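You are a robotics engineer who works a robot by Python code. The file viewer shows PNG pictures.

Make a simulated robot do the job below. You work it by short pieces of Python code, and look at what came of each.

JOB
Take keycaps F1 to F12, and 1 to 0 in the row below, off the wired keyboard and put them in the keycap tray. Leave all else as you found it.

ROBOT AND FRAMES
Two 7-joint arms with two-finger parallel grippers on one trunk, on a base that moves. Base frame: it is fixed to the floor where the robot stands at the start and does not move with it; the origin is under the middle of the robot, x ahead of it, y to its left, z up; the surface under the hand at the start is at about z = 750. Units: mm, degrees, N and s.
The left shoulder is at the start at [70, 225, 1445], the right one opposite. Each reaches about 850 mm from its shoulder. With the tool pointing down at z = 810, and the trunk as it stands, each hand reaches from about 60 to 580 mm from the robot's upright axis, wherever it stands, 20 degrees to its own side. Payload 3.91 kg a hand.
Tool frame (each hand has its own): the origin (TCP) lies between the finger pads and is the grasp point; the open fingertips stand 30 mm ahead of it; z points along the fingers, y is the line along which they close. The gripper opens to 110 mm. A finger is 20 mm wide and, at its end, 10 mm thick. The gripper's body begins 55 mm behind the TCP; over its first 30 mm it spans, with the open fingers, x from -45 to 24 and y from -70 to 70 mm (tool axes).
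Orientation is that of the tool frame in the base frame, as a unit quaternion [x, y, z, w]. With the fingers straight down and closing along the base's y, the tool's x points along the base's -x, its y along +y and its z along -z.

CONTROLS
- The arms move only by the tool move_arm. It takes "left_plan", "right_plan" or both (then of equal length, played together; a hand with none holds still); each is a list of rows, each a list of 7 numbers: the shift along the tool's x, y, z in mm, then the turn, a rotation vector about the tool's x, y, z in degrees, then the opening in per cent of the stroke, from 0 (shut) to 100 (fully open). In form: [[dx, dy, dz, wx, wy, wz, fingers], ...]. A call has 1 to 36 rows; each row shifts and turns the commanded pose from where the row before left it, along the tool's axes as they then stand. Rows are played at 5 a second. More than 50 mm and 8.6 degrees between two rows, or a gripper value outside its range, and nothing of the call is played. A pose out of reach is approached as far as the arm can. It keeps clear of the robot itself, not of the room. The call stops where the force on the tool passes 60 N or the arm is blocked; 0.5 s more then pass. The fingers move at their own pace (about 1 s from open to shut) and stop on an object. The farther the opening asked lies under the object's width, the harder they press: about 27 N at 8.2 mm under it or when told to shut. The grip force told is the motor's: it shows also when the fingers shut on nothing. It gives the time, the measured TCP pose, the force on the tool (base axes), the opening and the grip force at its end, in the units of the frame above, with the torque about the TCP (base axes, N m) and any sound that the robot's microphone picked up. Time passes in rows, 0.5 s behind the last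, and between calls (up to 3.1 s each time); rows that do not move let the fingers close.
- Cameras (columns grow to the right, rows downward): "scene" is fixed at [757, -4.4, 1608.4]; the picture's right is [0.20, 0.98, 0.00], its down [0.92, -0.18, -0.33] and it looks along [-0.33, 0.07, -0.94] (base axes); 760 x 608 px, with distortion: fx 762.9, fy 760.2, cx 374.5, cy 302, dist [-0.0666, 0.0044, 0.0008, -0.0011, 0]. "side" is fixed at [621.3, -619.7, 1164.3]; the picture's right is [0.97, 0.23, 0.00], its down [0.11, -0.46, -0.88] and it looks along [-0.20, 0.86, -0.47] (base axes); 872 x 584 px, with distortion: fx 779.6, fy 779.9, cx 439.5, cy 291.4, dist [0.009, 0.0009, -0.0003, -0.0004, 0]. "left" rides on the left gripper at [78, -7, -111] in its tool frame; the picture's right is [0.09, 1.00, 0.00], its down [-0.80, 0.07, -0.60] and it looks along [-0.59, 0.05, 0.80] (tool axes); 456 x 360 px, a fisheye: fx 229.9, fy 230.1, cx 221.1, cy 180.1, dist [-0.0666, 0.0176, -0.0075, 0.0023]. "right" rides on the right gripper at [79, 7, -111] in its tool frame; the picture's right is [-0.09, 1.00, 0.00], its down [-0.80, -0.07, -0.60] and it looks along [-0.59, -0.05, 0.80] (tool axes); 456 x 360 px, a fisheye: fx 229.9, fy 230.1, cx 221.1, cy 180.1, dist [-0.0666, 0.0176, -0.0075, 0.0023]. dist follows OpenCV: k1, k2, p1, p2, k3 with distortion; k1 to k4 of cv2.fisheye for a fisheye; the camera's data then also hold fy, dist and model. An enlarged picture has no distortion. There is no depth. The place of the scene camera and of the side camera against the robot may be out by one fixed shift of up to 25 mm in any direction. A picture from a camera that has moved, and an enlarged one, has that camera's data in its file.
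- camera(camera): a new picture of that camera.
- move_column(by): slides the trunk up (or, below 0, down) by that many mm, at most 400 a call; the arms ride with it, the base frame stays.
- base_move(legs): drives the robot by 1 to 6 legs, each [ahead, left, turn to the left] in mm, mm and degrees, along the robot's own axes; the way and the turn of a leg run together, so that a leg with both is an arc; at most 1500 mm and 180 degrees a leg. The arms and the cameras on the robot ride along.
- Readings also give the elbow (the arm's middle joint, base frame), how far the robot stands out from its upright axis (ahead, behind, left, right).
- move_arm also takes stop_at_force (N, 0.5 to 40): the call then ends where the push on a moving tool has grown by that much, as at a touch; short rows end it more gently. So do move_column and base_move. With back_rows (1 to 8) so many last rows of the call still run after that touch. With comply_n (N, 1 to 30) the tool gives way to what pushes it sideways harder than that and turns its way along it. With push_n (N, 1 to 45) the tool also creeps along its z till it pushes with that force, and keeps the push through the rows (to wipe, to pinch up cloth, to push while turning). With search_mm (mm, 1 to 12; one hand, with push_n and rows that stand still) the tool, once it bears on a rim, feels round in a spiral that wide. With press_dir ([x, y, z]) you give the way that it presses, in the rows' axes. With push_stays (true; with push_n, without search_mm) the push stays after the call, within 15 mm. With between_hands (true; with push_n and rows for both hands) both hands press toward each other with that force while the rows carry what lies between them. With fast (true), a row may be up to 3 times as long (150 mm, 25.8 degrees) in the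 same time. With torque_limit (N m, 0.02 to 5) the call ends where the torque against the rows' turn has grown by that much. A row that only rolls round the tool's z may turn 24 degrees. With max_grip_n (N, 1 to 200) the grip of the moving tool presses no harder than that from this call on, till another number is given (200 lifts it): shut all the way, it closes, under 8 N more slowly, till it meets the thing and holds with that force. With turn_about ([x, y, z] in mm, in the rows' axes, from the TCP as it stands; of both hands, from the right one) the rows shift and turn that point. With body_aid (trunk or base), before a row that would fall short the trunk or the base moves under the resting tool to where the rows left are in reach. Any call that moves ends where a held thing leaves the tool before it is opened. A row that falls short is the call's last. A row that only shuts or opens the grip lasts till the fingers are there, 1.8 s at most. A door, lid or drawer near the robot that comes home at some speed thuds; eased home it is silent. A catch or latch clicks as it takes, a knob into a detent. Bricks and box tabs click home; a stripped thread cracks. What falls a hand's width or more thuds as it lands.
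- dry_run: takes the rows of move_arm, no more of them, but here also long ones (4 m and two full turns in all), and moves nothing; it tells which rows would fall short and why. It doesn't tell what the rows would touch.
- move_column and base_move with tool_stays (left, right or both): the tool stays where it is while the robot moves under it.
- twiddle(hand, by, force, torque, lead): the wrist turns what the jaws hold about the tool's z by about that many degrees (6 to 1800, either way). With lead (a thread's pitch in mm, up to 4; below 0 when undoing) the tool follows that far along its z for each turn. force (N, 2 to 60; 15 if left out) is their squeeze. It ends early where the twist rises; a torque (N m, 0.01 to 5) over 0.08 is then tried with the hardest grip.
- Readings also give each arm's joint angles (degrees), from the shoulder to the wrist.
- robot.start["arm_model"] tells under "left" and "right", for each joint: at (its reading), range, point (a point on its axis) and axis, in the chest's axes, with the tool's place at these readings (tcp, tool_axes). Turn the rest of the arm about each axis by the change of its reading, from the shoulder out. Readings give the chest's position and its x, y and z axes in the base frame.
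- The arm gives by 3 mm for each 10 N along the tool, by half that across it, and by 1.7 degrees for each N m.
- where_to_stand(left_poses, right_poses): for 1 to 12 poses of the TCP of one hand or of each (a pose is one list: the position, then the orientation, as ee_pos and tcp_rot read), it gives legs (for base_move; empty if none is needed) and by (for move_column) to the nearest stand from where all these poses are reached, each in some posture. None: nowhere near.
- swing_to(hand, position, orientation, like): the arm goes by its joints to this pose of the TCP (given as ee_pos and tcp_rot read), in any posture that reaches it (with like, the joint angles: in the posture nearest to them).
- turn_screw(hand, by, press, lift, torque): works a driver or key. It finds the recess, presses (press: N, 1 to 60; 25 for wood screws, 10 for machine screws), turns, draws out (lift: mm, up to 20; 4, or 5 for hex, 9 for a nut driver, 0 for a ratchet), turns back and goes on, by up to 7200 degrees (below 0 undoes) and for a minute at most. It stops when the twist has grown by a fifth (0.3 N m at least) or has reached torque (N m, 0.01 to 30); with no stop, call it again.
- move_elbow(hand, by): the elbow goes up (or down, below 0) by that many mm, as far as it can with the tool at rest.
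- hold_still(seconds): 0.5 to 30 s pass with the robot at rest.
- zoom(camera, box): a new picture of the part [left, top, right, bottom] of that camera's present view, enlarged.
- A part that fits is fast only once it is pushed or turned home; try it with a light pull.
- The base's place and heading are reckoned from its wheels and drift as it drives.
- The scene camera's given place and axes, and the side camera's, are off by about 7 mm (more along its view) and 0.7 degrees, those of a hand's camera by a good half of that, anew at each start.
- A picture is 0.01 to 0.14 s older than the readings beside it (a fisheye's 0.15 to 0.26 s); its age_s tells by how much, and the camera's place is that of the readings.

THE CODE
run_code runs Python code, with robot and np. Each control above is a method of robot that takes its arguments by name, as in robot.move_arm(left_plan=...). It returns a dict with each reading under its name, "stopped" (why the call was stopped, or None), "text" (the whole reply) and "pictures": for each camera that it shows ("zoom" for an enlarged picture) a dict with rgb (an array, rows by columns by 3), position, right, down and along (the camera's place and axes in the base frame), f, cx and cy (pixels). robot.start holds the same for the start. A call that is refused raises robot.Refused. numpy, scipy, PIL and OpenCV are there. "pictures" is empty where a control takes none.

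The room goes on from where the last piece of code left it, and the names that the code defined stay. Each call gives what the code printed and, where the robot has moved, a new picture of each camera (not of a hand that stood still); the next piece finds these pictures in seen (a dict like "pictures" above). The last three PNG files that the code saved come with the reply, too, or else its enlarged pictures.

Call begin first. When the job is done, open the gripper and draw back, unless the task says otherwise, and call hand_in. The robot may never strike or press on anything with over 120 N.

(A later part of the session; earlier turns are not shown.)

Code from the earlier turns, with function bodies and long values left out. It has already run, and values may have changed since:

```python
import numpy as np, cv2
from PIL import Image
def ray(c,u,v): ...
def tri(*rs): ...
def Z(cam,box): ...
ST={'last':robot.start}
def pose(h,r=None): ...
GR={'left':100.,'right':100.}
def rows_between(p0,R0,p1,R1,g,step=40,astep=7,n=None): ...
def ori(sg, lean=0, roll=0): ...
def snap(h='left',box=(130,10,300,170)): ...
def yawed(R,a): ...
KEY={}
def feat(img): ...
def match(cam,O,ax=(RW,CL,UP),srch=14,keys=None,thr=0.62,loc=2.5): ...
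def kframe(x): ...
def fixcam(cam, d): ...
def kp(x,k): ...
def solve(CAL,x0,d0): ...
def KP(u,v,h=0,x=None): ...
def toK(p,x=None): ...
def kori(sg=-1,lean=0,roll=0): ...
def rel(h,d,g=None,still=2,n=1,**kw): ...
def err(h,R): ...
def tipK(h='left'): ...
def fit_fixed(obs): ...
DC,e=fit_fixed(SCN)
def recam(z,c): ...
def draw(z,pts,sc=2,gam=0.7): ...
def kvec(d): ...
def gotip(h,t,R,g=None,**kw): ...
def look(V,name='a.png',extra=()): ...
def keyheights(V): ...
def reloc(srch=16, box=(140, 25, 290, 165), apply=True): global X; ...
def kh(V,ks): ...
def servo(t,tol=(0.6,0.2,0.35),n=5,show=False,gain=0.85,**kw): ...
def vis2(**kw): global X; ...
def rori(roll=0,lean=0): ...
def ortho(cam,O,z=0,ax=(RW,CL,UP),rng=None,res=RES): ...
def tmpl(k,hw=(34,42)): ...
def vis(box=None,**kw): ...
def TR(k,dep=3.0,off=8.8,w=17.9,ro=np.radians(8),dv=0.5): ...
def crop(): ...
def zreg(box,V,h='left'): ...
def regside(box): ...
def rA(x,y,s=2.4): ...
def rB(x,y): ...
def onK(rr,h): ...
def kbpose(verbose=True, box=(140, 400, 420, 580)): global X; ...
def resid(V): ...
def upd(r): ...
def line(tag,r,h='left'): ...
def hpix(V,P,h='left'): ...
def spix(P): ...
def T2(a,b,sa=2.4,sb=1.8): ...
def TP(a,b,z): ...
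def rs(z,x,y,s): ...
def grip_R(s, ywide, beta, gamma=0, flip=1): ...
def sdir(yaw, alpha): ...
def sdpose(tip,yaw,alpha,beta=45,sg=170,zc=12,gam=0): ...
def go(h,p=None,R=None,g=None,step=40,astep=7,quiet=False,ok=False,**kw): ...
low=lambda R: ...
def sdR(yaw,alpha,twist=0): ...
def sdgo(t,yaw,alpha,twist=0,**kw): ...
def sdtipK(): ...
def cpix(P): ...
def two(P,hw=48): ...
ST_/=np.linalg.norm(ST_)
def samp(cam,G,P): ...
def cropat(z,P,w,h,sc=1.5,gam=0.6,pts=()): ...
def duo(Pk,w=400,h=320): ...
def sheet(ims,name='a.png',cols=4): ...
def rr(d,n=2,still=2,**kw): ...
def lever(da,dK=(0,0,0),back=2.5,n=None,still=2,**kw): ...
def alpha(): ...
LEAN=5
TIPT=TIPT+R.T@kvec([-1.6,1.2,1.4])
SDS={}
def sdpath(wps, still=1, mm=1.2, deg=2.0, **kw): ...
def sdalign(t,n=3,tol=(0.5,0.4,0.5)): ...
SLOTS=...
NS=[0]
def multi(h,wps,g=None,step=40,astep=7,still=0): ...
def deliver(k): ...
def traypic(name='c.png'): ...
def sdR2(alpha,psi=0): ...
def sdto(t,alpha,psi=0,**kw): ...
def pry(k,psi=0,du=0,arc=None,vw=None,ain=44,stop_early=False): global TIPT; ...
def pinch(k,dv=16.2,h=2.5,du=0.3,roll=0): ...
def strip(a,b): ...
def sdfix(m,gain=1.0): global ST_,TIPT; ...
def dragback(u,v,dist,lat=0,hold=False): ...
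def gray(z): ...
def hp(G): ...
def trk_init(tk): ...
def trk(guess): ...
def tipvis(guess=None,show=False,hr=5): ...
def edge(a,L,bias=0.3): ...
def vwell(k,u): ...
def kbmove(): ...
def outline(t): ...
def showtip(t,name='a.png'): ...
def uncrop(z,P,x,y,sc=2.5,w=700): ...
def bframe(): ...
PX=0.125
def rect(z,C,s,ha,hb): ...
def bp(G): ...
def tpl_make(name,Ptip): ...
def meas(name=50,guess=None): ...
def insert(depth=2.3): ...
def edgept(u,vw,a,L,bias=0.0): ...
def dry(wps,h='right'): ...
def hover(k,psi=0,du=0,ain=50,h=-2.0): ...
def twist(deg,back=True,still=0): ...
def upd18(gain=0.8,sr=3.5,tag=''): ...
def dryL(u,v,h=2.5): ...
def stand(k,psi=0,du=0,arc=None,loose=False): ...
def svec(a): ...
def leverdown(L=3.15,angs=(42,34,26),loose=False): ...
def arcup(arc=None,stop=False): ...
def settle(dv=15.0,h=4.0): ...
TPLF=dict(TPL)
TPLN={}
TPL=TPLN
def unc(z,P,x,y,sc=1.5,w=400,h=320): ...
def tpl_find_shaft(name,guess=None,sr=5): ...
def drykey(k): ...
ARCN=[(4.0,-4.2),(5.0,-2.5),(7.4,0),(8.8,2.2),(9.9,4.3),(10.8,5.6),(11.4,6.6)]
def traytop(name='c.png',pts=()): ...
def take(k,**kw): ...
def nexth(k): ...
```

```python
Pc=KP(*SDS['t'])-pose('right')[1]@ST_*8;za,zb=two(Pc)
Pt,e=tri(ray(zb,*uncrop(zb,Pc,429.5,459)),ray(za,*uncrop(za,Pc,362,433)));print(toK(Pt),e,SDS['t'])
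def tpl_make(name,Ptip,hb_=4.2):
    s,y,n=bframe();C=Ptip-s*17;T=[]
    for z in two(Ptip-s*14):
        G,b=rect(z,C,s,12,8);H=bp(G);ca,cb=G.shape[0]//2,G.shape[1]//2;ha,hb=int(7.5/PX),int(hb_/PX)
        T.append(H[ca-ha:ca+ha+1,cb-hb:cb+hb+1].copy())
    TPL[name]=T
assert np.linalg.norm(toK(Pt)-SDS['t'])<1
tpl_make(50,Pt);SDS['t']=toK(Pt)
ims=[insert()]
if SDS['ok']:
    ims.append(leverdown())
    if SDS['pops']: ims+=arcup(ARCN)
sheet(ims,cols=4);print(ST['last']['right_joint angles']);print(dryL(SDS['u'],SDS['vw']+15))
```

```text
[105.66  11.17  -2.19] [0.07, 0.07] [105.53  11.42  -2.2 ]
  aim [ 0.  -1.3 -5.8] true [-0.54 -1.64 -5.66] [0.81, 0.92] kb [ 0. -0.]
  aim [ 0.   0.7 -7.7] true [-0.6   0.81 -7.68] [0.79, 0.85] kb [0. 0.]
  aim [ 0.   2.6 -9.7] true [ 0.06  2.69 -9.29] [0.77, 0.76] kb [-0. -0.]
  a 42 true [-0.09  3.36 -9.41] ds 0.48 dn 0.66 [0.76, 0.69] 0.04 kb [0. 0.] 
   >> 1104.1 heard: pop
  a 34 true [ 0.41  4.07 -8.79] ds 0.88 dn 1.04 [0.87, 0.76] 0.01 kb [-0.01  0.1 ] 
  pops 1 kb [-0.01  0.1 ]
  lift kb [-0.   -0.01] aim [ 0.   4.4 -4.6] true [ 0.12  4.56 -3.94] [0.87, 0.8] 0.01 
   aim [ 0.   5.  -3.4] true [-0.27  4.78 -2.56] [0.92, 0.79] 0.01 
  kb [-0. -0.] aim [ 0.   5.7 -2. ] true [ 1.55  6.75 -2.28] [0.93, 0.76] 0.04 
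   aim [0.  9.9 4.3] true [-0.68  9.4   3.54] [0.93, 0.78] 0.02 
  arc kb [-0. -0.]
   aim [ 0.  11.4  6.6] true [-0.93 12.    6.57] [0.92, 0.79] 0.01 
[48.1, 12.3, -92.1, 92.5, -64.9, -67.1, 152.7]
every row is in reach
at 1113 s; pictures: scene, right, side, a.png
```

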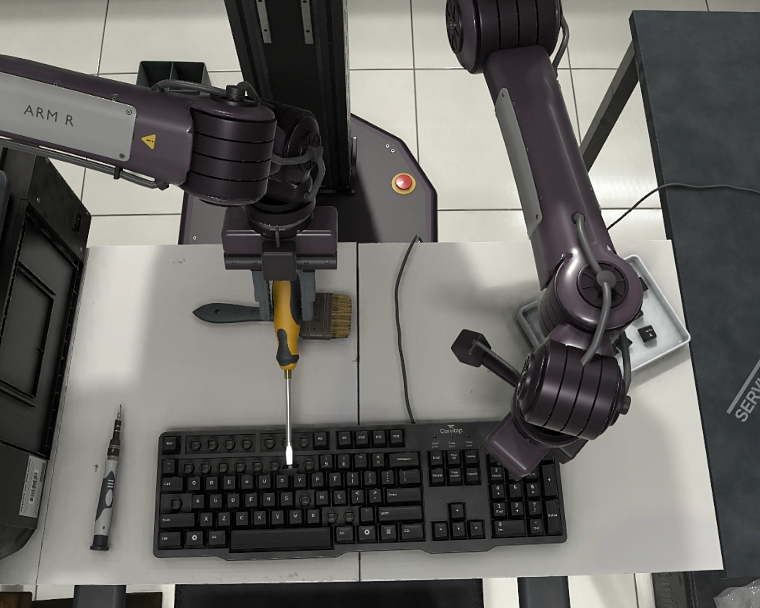

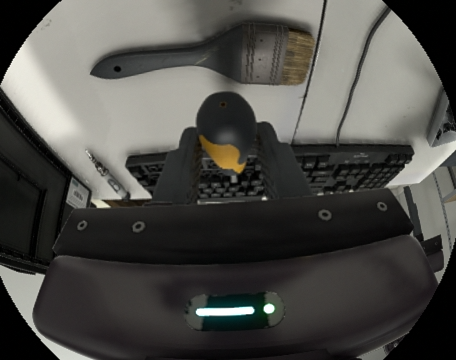

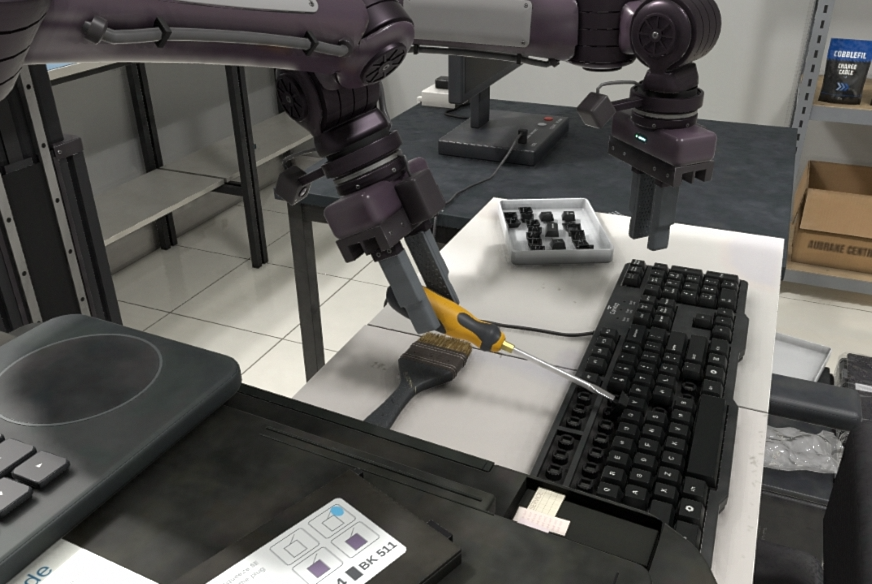

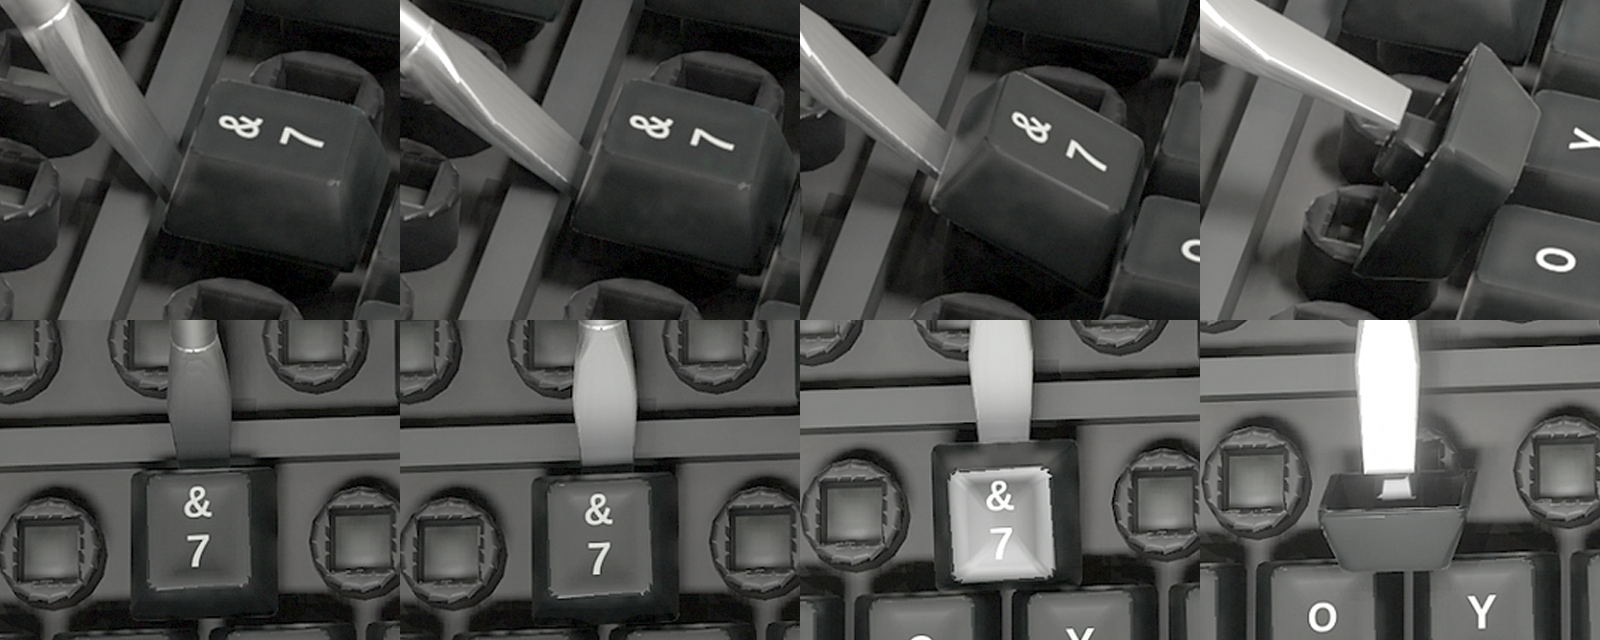

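```python
def pinch(k,dv=16.2,h=2.5,du=0.3,roll=0,free=False):
    u=KEY[k][0]+du;vw=SDS['vw'];RI=rori(roll,LEAN);v=vw+dv;t=SDS['t'].copy()
    back=lambda:sdpath([(t[0],t[1]-8,t[2]+1.9,18),(t[0],t[1]-20,9,18)],mm=3,still=0)
    if free: back()
    tp=lambda t:KP(*t)-30*RI[:,2]
    multi('left',[(tp([min(u+110,300),v+5,32]),RI),(tp([u+25,v,24]),RI,30),(tp([u,v,14]),RI,10)],g=24,still=3)
    V=servo([u,v,13],tol=(1.0,1.5,2.5),n=3,gain=0.85)
    d=np.array([u,v,h+0.2])-V['tip'];r=rel('left',kvec(d*[0.8,0.8,1]),n=5,still=2);V=vis();ims=[crop()]
    if abs(V['tip'][2]-h)>0.9: rel('left',kvec([0,0,h-V['tip'][2]]),still=2);V=vis()
    GR['left']=0
    r=upd(robot.move_arm(left_plan=[[0,0,0,0,0,0,0]],max_grip_n=5));print(k,'tip',V['tip'],'w',r['left_gripper_width'],r['left_grasp_force'])
    ims.append(crop());ST['ims']=ims
    assert r['left_gripper_width']>14
    if not free: back()
    r=rel('left',[0,0,28],n=7,still=0);ims.append(crop())
    assert r['left_gripper_width']>14 and r['left_grasp_force']>2,(r['left_gripper_width'],r['left_grasp_force'])
    return ims
take('7',dv=15.0,h=2.5,du=0.3,free=True);traypic('c.png');kbpose();print(ST['last']['right_joint angles'])
for k in ['F8','F9','F10','F11','F12','9','0']: print(k,drykey(k))
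```

```text
7 tip [106.61  28.47   2.34] w 17.1 5.6
delivered 7 slot (91, 14.5) n 15
kb 40 [-0.  0. -0.] 0.21 off start [-3.56  9.24] [ -4.03 -10.12]
[40.5, 14.1, -86.0, 95.7, -64.8, -74.0, 147.4]
F8 every row is in reach
F9 every row is in reach
F10 every row is in reach
F11 every row is in reach
F12 right hand would fall short: row 8 (row 8: the arm would meet the robot's body; short by 5.0 mm and 0.0 degrees; another posture of the arm reaches the last pose; with body_aid the robot looks for a place from which the rows are in reach)
9 every row is in reach
0 every row is in reach
at 1135 s; pictures: scene, right, side, b.png, c.png
```

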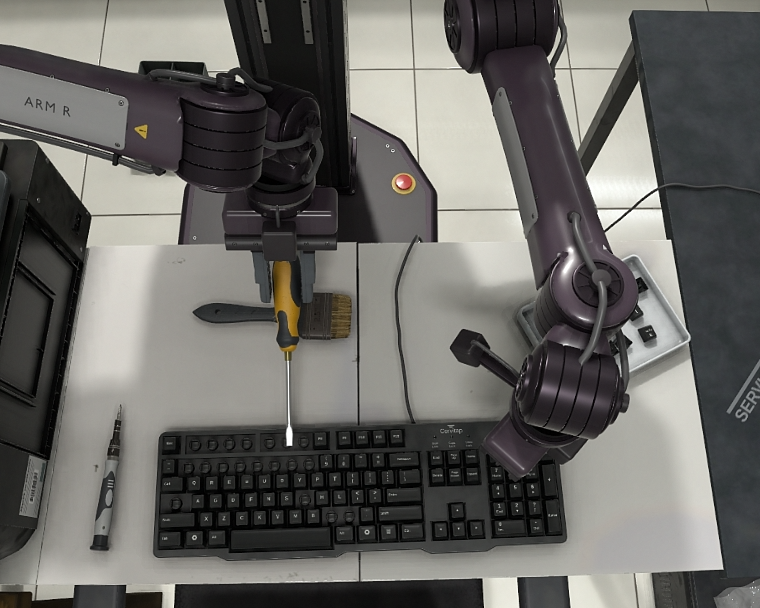

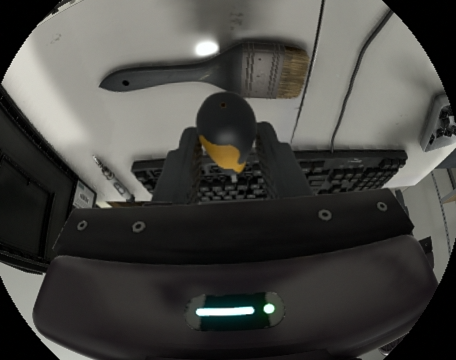

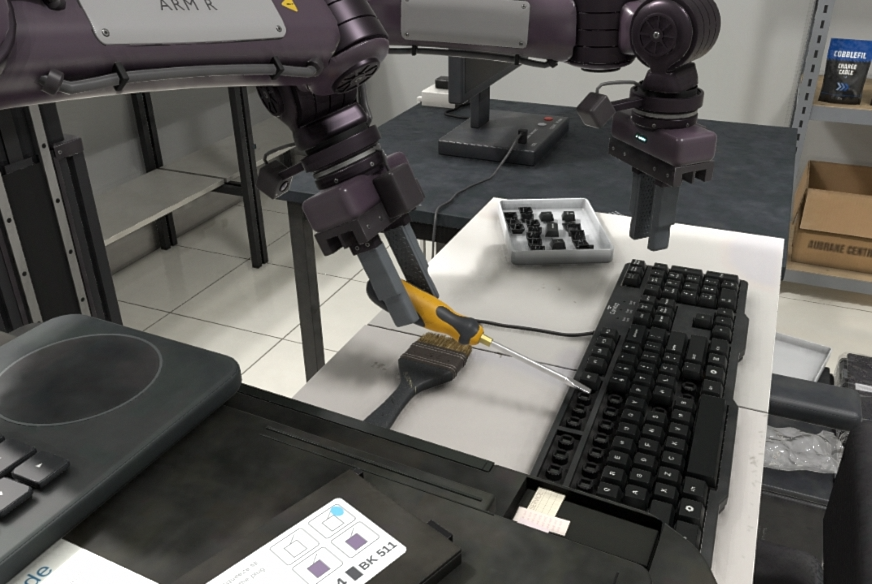

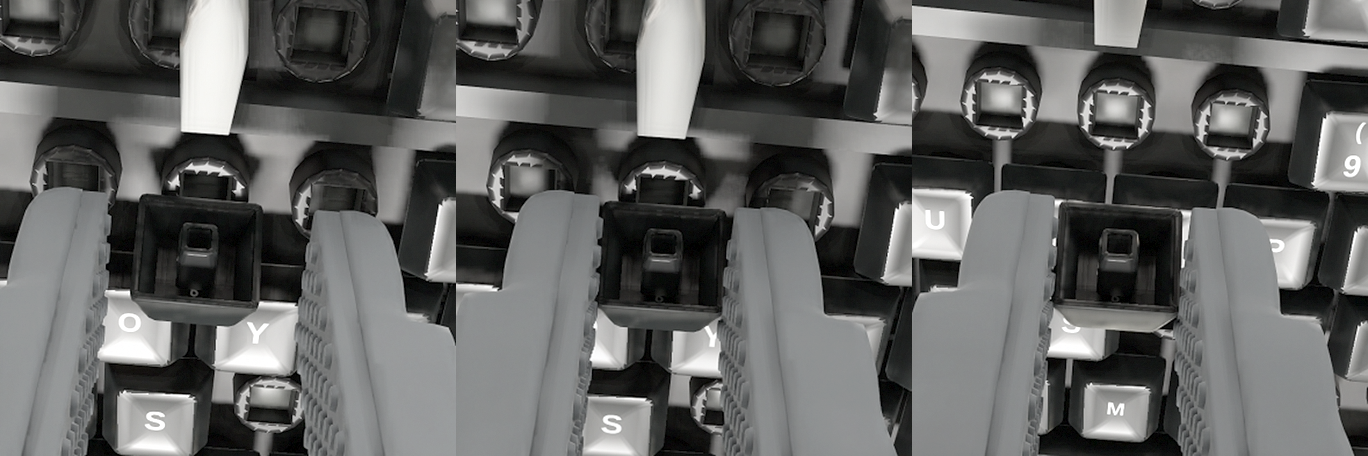

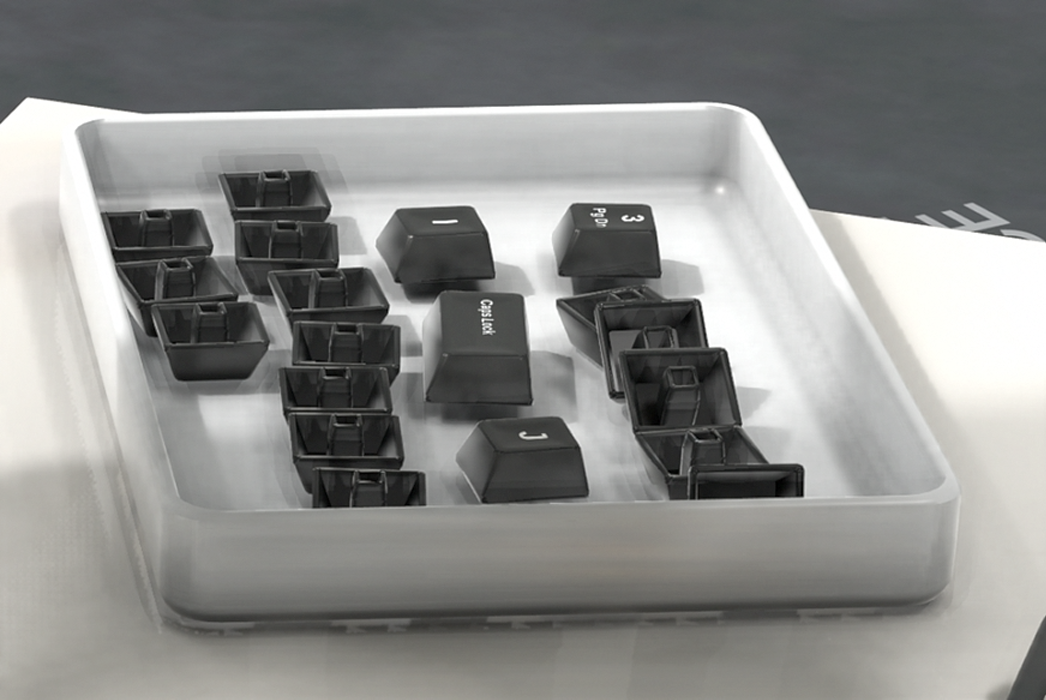

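```python
def dryboth(k):
    uu=KEY[k][0];v=vwell(k,uu);p,R=pose('right');rr_=[]
    for t,a in [((uu,v-8,9),SDS['a']),((uu,v-8,8),50),((uu,v+3,-10),50),((uu,v+3,-8),34),((uu,v+6,-2),18),((uu,v+15,4),18)]:
        R1=sdR2(a,0);p1=KP(*t)-R1@TIPT;rr_+=rows_between(p,R,p1,R1,0,50,8.5);p,R=p1,R1
    p,R=pose('left');RI=rori(0,LEAN);tp=lambda t:KP(*t)-30*RI[:,2];ll=[];vv=v+16
    for t in ([min(uu+110,300),vv+5,32],[uu+25,vv,24],[uu,vv,14],[uu,vv,2.5],[uu,vv,30]):
        ll+=rows_between(p,R,tp(t),RI,24,45,8.5);p,R=tp(t),RI
    return len(rr_),robot.dry_run(right_plan=rr_+[[0,0,0,0,0,0,0]]*len(ll),left_plan=[[0,0,0,0,0,0,24]]*len(rr_)+ll)['text']
for k in ['F8','F9','F10','F11','F12','9','0']: print(k,dryboth(k))
```

```text
F8 (11, 'every row is in reach')
F9 (12, 'every row is in reach')
F10 (12, 'every row is in reach')
F11 (12, 'every row is in reach')
F12 (13, "right hand would fall short: row 8 (row 8: the arm would meet the robot's body; short by 5.0 mm and 0.0 degrees; another posture of the arm reaches the last pose; with body_aid the robot looks for a place from which the rows are in reach)")
9 (11, 'every row is in reach')
0 (12, 'every row is in reach')
at 1135 s; pictures: scene, side
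```

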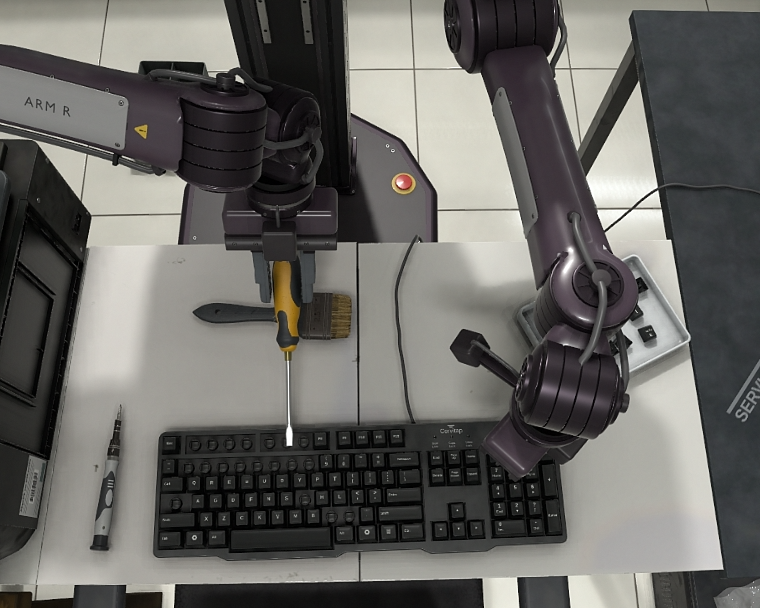

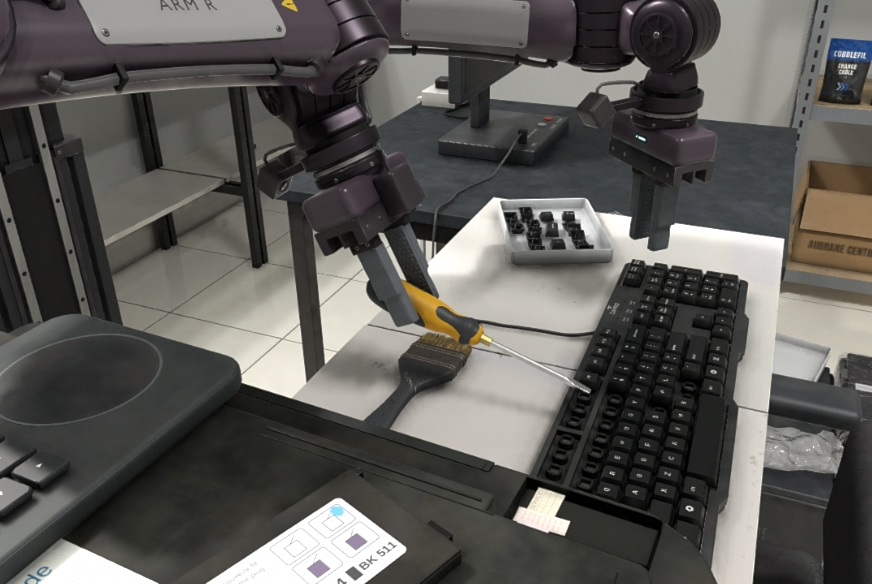

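```python
TPL=TPLF
def nexth(k):
    uu=KEY[k][0];v=vwell(k,uu);t0=sdtipK()
    sdto([t0[0],t0[1],10],50,step=15,astep=3);sdto([uu,v-8,9],50,step=8);print(ST['last']['right_joint angles'])
nexth('F8');ok=stand('F8');print(ok)
if ok: settle()
print(ST['last']['right_joint angles']);print(dryL(SDS['u'],SDS['vw']+16.2))
```

```text
[80.0, -2.0, -103.6, 78.4, -77.7, -2.8, 168.0]
F8 hover [ 1.3  -0.62 -2.32] off model [0.58 1.81 1.1 ] [0.96, 0.86]
  aim [ 0.  -1.3 -5.8] true [-1.15 -1.43 -5.92] [0.96, 0.82] kb [-0. -0.]
  aim [ 0.   0.7 -7.7] true [-0.23  0.5  -7.21] [0.9, 0.81] kb [0. 0.]
  aim [ 0.   2.6 -9.7] true [-0.43  2.83 -9.16] [0.83, 0.78] kb [0. 0.]
  a 42 true [ 0.48  3.42 -9.05] ds 0.28 dn 0.96 [0.71, 0.76] 0.03 kb [0. 0.] 
   >> 1148.6 heard: pop
  a 34 true [-0.19  4.16 -8.04] ds 0.54 dn 1.72 [0.71, 0.77] 0.02 kb [-0.04  0.16] 
  pops 1 kb [-0.04  0.17]
  lift kb [-0.   -0.01] aim [ 0.   4.4 -4.6] true [ 0.2   4.12 -4.84] [0.71, 0.79] 0.03 
   aim [ 0.   5.  -3.4] true [ 0.37  5.12 -3.67] [0.8, 0.81] 0.1 
  kb [-0. -0.] aim [ 0.   5.7 -2. ] true [-0.35  6.79 -1.99] [0.88, 0.78] 0.01 
   aim [ 0.  10.6  2.5] true [ 0.54 10.16  2.21] [0.86, 0.75] 0.03 
  arc kb [0. 0.]
   aim [ 0. 15.  4.] true [ 0.2  14.49  4.59] [0.82, 0.72] 0.01 
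True
[41.4, 8.1, -88.8, 90.2, -63.3, -74.0, 148.2]
every row is in reach
at 1157 s; pictures: scene, right, side, a.png
```

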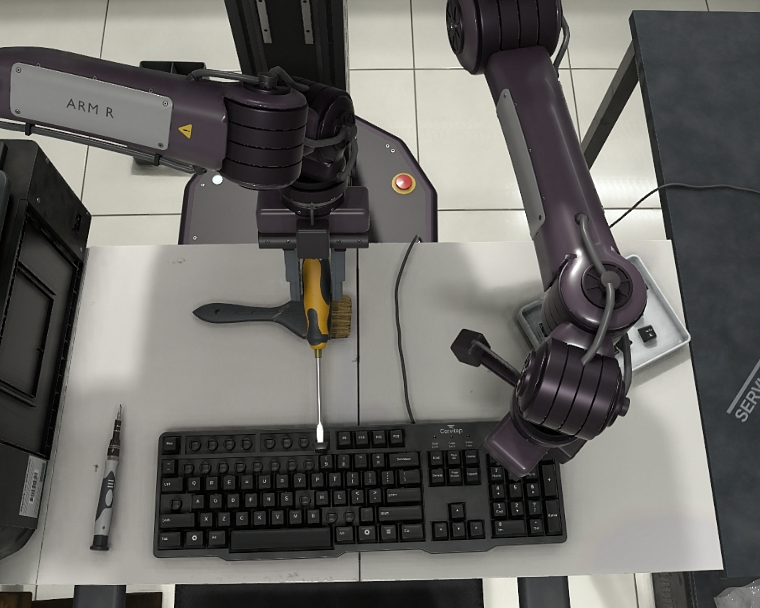

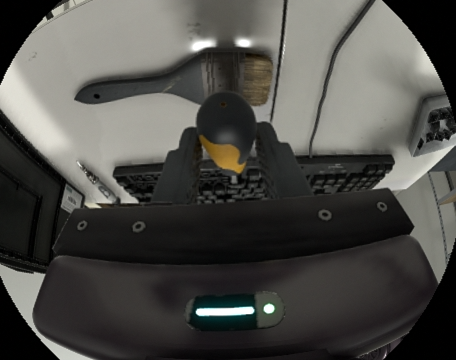

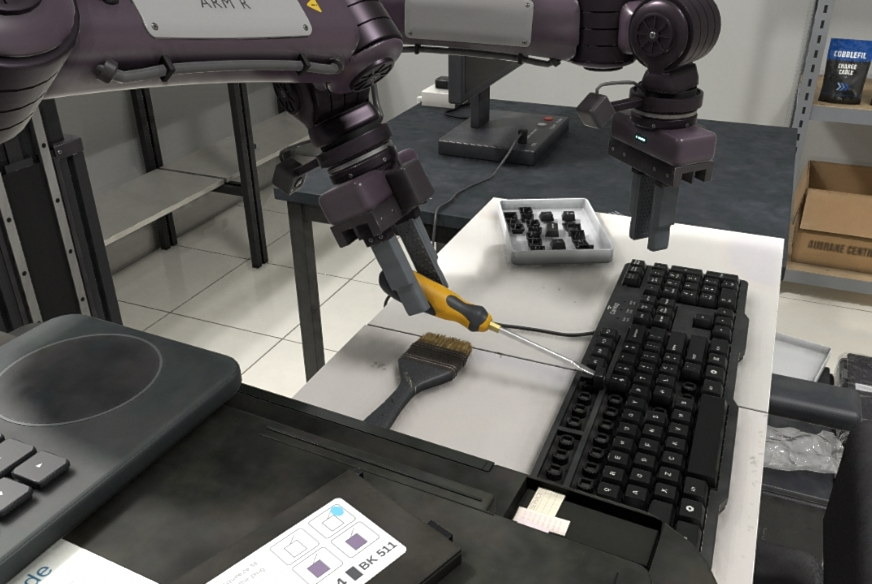

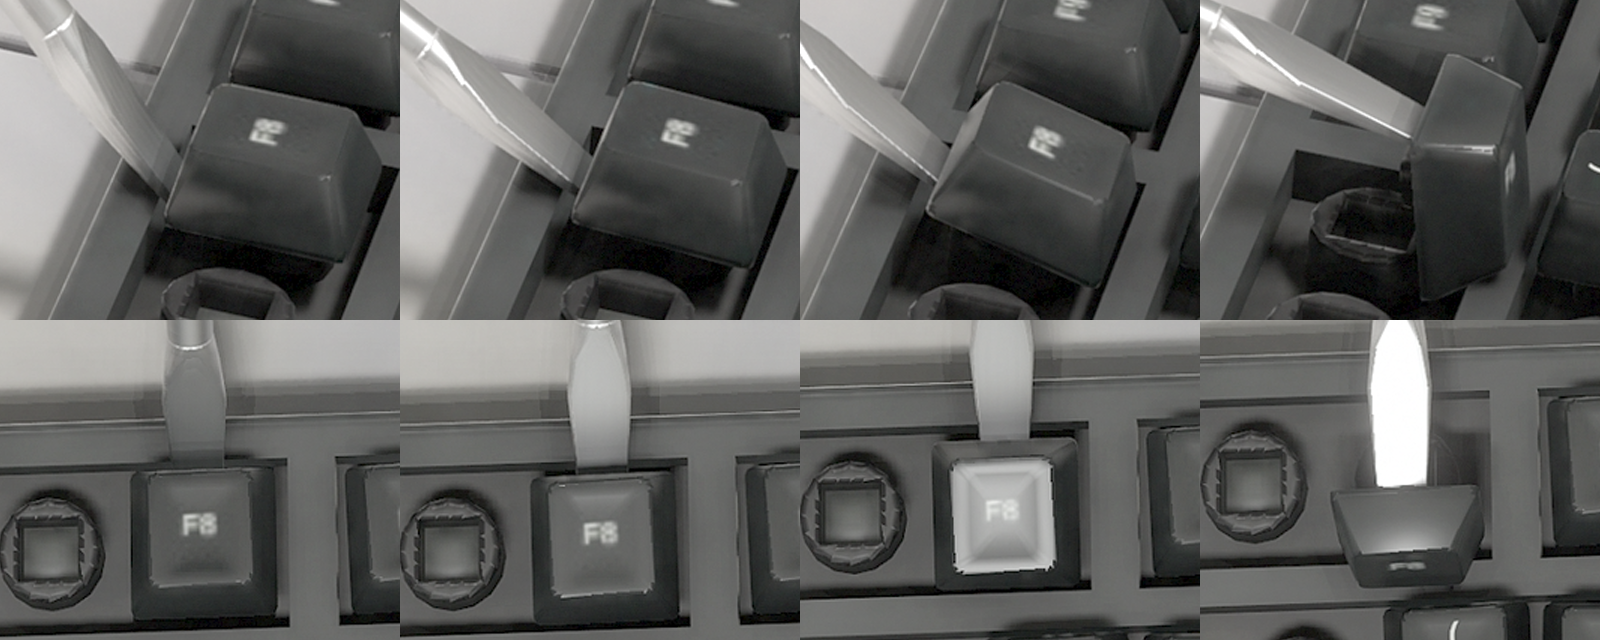

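```python
ims=pinch('F8');sheet(ims,'b.png',cols=3)
a=robot.camera(camera='scene')['pictures']['scene']['rgb'];b=robot.camera(camera='side')['pictures']['side']['rgb'];Image.fromarray(np.hstack([a[:584],b])).save('a.png')
print(ST['last']['left_joint angles'],ST['last']['left_elbow'])
deliver('F8');traypic('c.png');print(ST['last']['right_joint angles'])
```

```text
F8 tip [139.47   4.97   3.2 ] w 17.2 3.0
[19.1, -0.7, -17.5, 71.2, -34.5, -84.0, 54.4] [296.4, 159.2, 1052.7]
delivered F8 slot (70, 14.5) n 16
[36.4, 9.1, -85.6, 93.2, -63.8, -79.2, 146.1]
at 1180 s; pictures: scene, right, side, b.png, a.png, c.png
```

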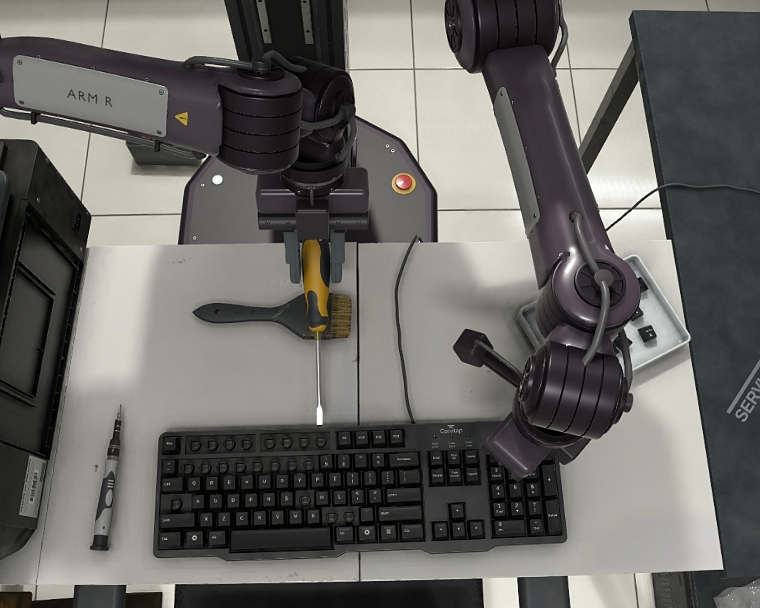

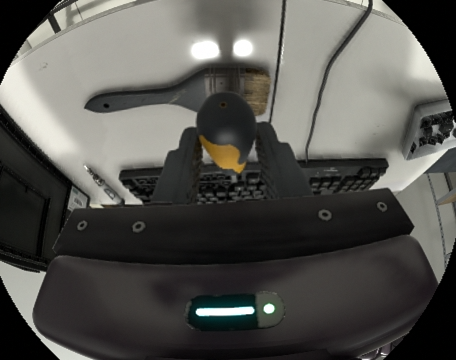

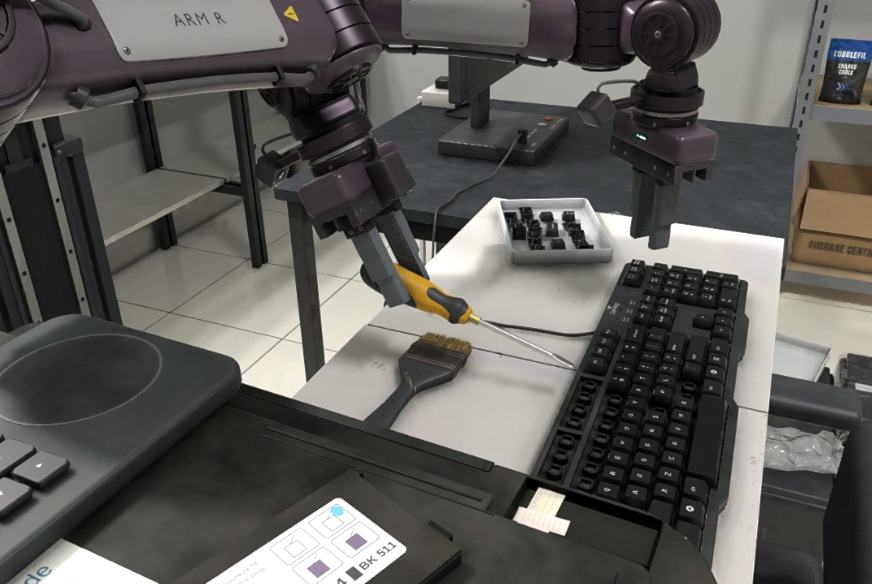

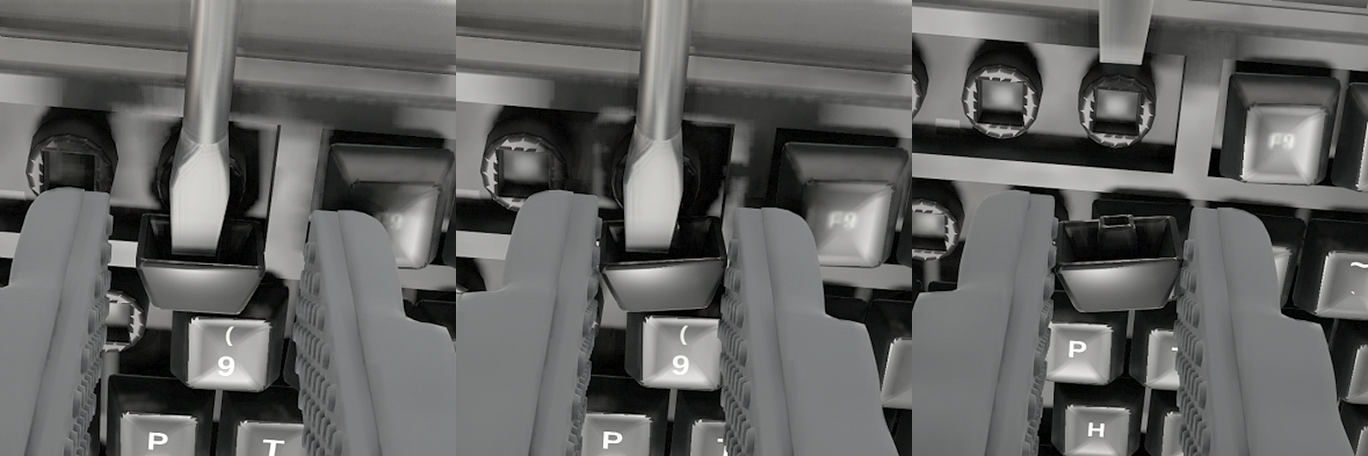

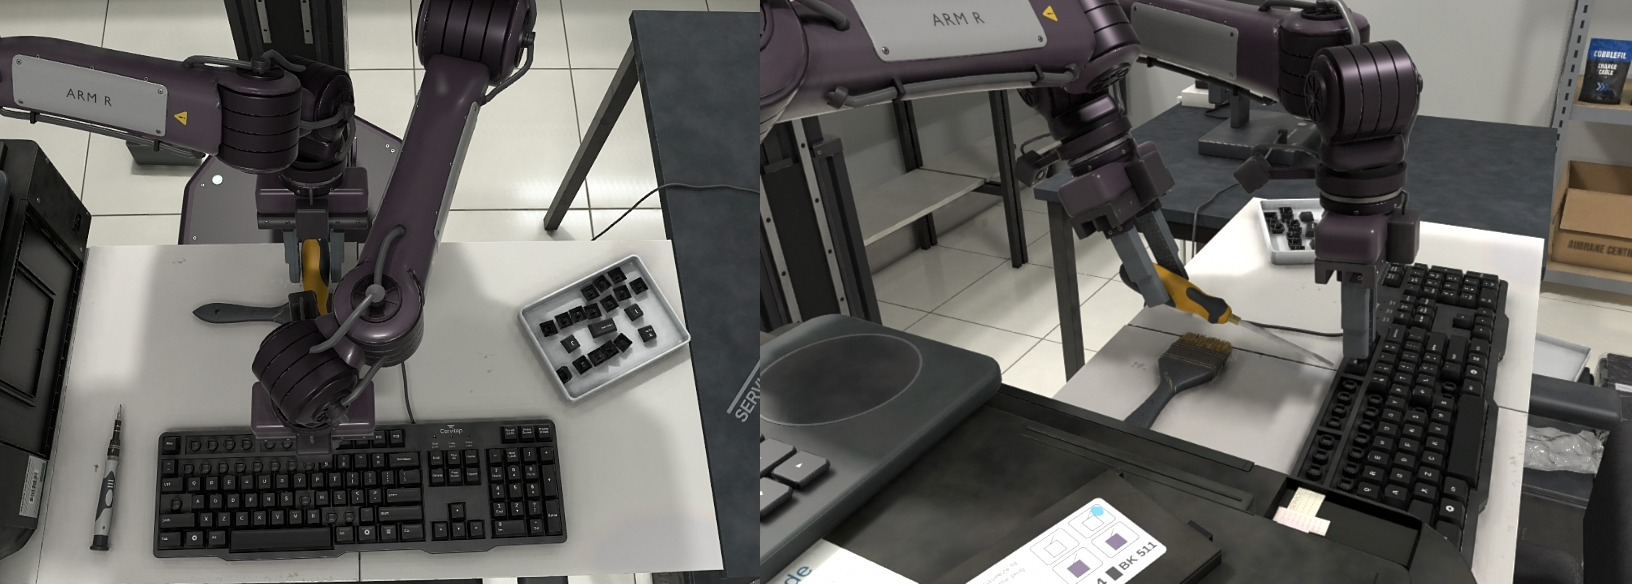

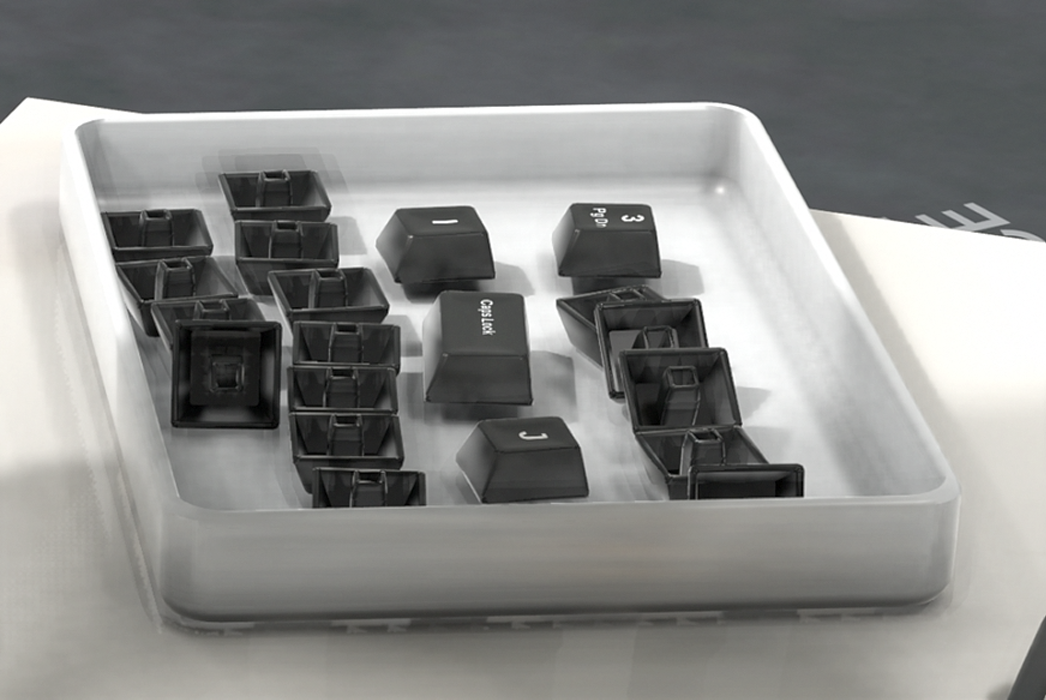

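```python
def nexth(k):
    uu=KEY[k][0];v=vwell(k,uu);t0=sdtipK()
    if SDS['a']<30:
        sdto([t0[0],max(t0[1],-5),11],SDS['a'],step=10);r=upd(robot.move_elbow(hand='right',by=25));print(r['right_joint angles'])
        t0=sdtipK();sdto([t0[0],t0[1],10],50,step=15,astep=3)
    sdto([uu,v-8,9],50,step=8);print(ST['last']['right_joint angles'])
def doF(k):
    nexth(k);ok=stand(k);print(ok)
    if ok: settle()
    print(ST['last']['right_joint angles']);print(dryL(SDS['u'],SDS['vw']+16.2))
doF('F9')
```

```text
[42.1, 6.1, -88.3, 90.1, -72.4, -73.7, 157.5]
[77.5, -7.0, -100.8, 71.4, -80.1, -4.1, 165.6]
F9 hover [-1.62 -2.33 -3.22] off model [-0.37  1.07 -0.29] [0.93, 0.81]
  aim [ 0.  -1.3 -5.8] true [ 0.17 -1.93 -5.68] [0.93, 0.8] kb [0. 0.]
  aim [ 0.   0.7 -7.7] true [-0.03  1.28 -7.5 ] [0.82, 0.78] kb [0. 0.]
  aim [ 0.   2.6 -9.7] true [ 0.16  2.77 -8.96] [0.77, 0.75] kb [-0.  0.]
  a 42 true [ 0.08  2.78 -8.46] ds -0.59 dn 0.98 [0.63, 0.71] 0.04 kb [-0. -0.] 
   >> 1198.4 heard: pop
  twisted 8
  a 34 true [-0.56  3.93 -8.7 ] ds 0.72 dn 1.04 [0.63, 0.77] 0.07 kb [0.02 0.02] 
  pops 1 kb [0.02 0.02]
  lift kb [-0.02 -0.02] aim [ 0.   4.4 -4.6] true [-0.01  5.83 -3.65] [0.62, 0.75] 0.12 
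   aim [ 0.   5.  -3.4] true [ 0.39  4.65 -3.43] [0.74, 0.76] 0.08 
  kb [ 0. -0.] aim [ 0.   5.7 -2. ] true [-0.07  5.91 -1.29] [0.87, 0.74] 0.04 
   aim [ 0.  10.6  2.5] true [-0.01 10.25  1.77] [0.84, 0.71] 0.06 
  arc kb [-0. -0.]
   aim [ 0. 15.  4.] true [ 0.82 15.25  3.27] [0.78, 0.67] 0.04 
True
[40.6, 3.0, -87.9, 84.9, -62.9, -74.3, 147.3]
every row is in reach
at 1207 s; pictures: scene, right, side, a.png
```

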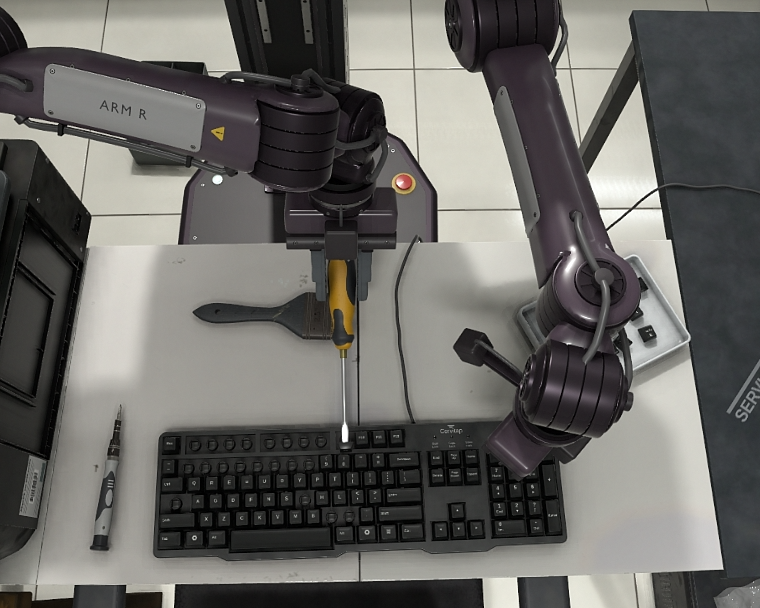

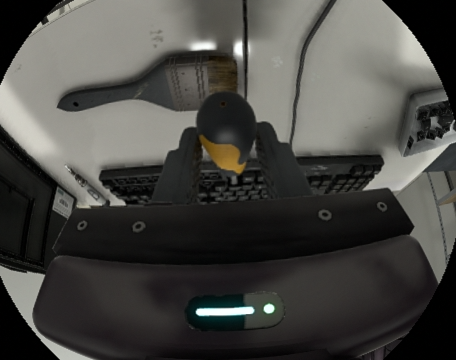

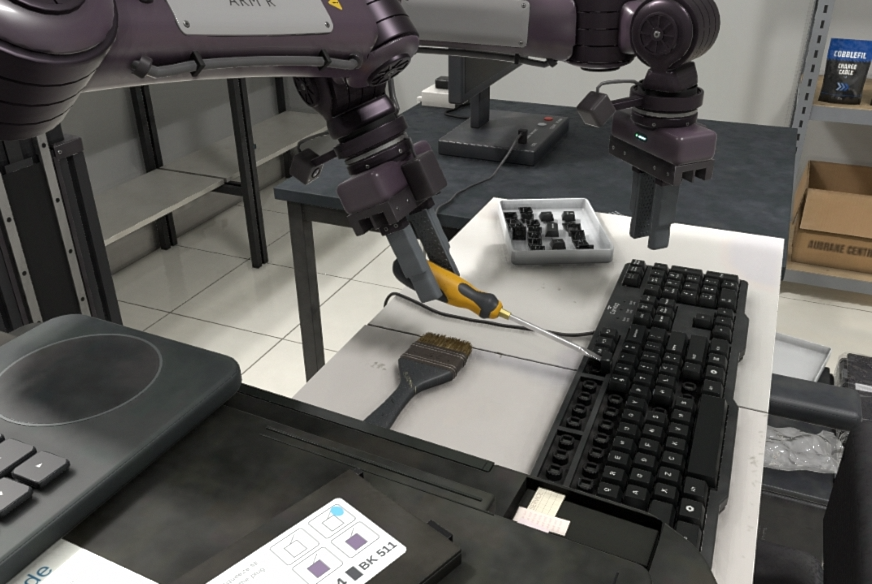

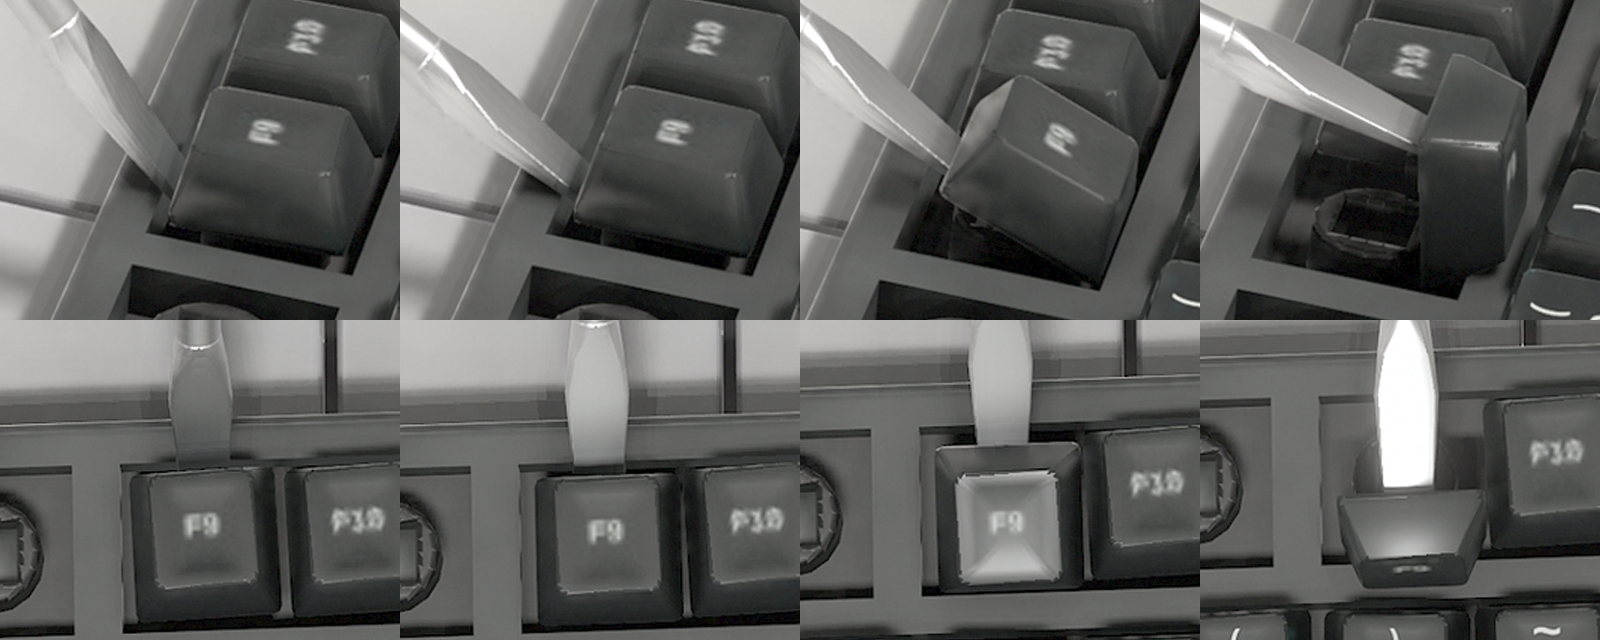

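```python
take('F9',du=0.8);traypic('c.png')
TPL=TPLN;nexth('9');ok=stand('9',arc=ARCN,loose=True);print(ok,ST['last']['right_joint angles'])
```

```text
F9 tip [164.5    4.92   3.48] w 17.6 3.1
delivered F9 slot (49, 14.5) n 17
[42.7, 1.1, -88.8, 85.7, -73.5, -73.4, 159.1]
[79.8, -4.7, -102.1, 70.4, -79.4, -1.4, 162.4]
9 hover [-2.64 -4.34 -0.93] off model [0.77 0.07 0.03] [0.86, 0.93]
  aim [ 0.  -1.3 -5.8] true [ 0.53 -0.82 -5.72] [0.77, 0.91] kb [0. 0.]
  aim [ 0.   0.7 -7.7] true [ 0.76  1.09 -7.92] [0.79, 0.79] kb [0. 0.]
  aim [ 0.   2.6 -9.7] true [ -0.67   3.96 -10.63] [0.72, 0.66] kb [0.   0.02]
  a 42 true [-0.08  2.4  -7.91] ds -1.24 dn 1.13 [0.78, 0.63] 0.04 kb [0. 0.] 
  a 34 true [-0.45  2.57 -8.14] ds -0.72 dn 0.75 [0.83, 0.68] 0.01 kb [0. 0.] 
  pops 0 kb [0. 0.]
  lift kb [-0.01 -0.01] aim [ 0.   4.4 -4.6] true [ 0.12  4.07 -4.33] [0.84, 0.7] 0.03 
   aim [ 0.   5.  -3.4] true [-0.88  5.89 -3.42] [0.87, 0.71] 0.04 
  kb [-0. -0.] aim [ 0.   5.7 -2. ] true [ 0.49  5.8  -1.9 ] [0.91, 0.7] 0.03 
   aim [0.  9.9 4.3] true [ 0.9  10.14  3.51] [0.91, 0.68] 0.05 
  arc kb [-0. -0.]
   aim [ 0.  11.4  6.6] true [ 0.55 10.9   6.22] [0.91, 0.68] 0.01 
True [48.3, 4.4, -92.3, 85.6, -67.8, -66.5, 155.8]
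at 1253 s; pictures: scene, right, side, b.png, c.png, a.png
```

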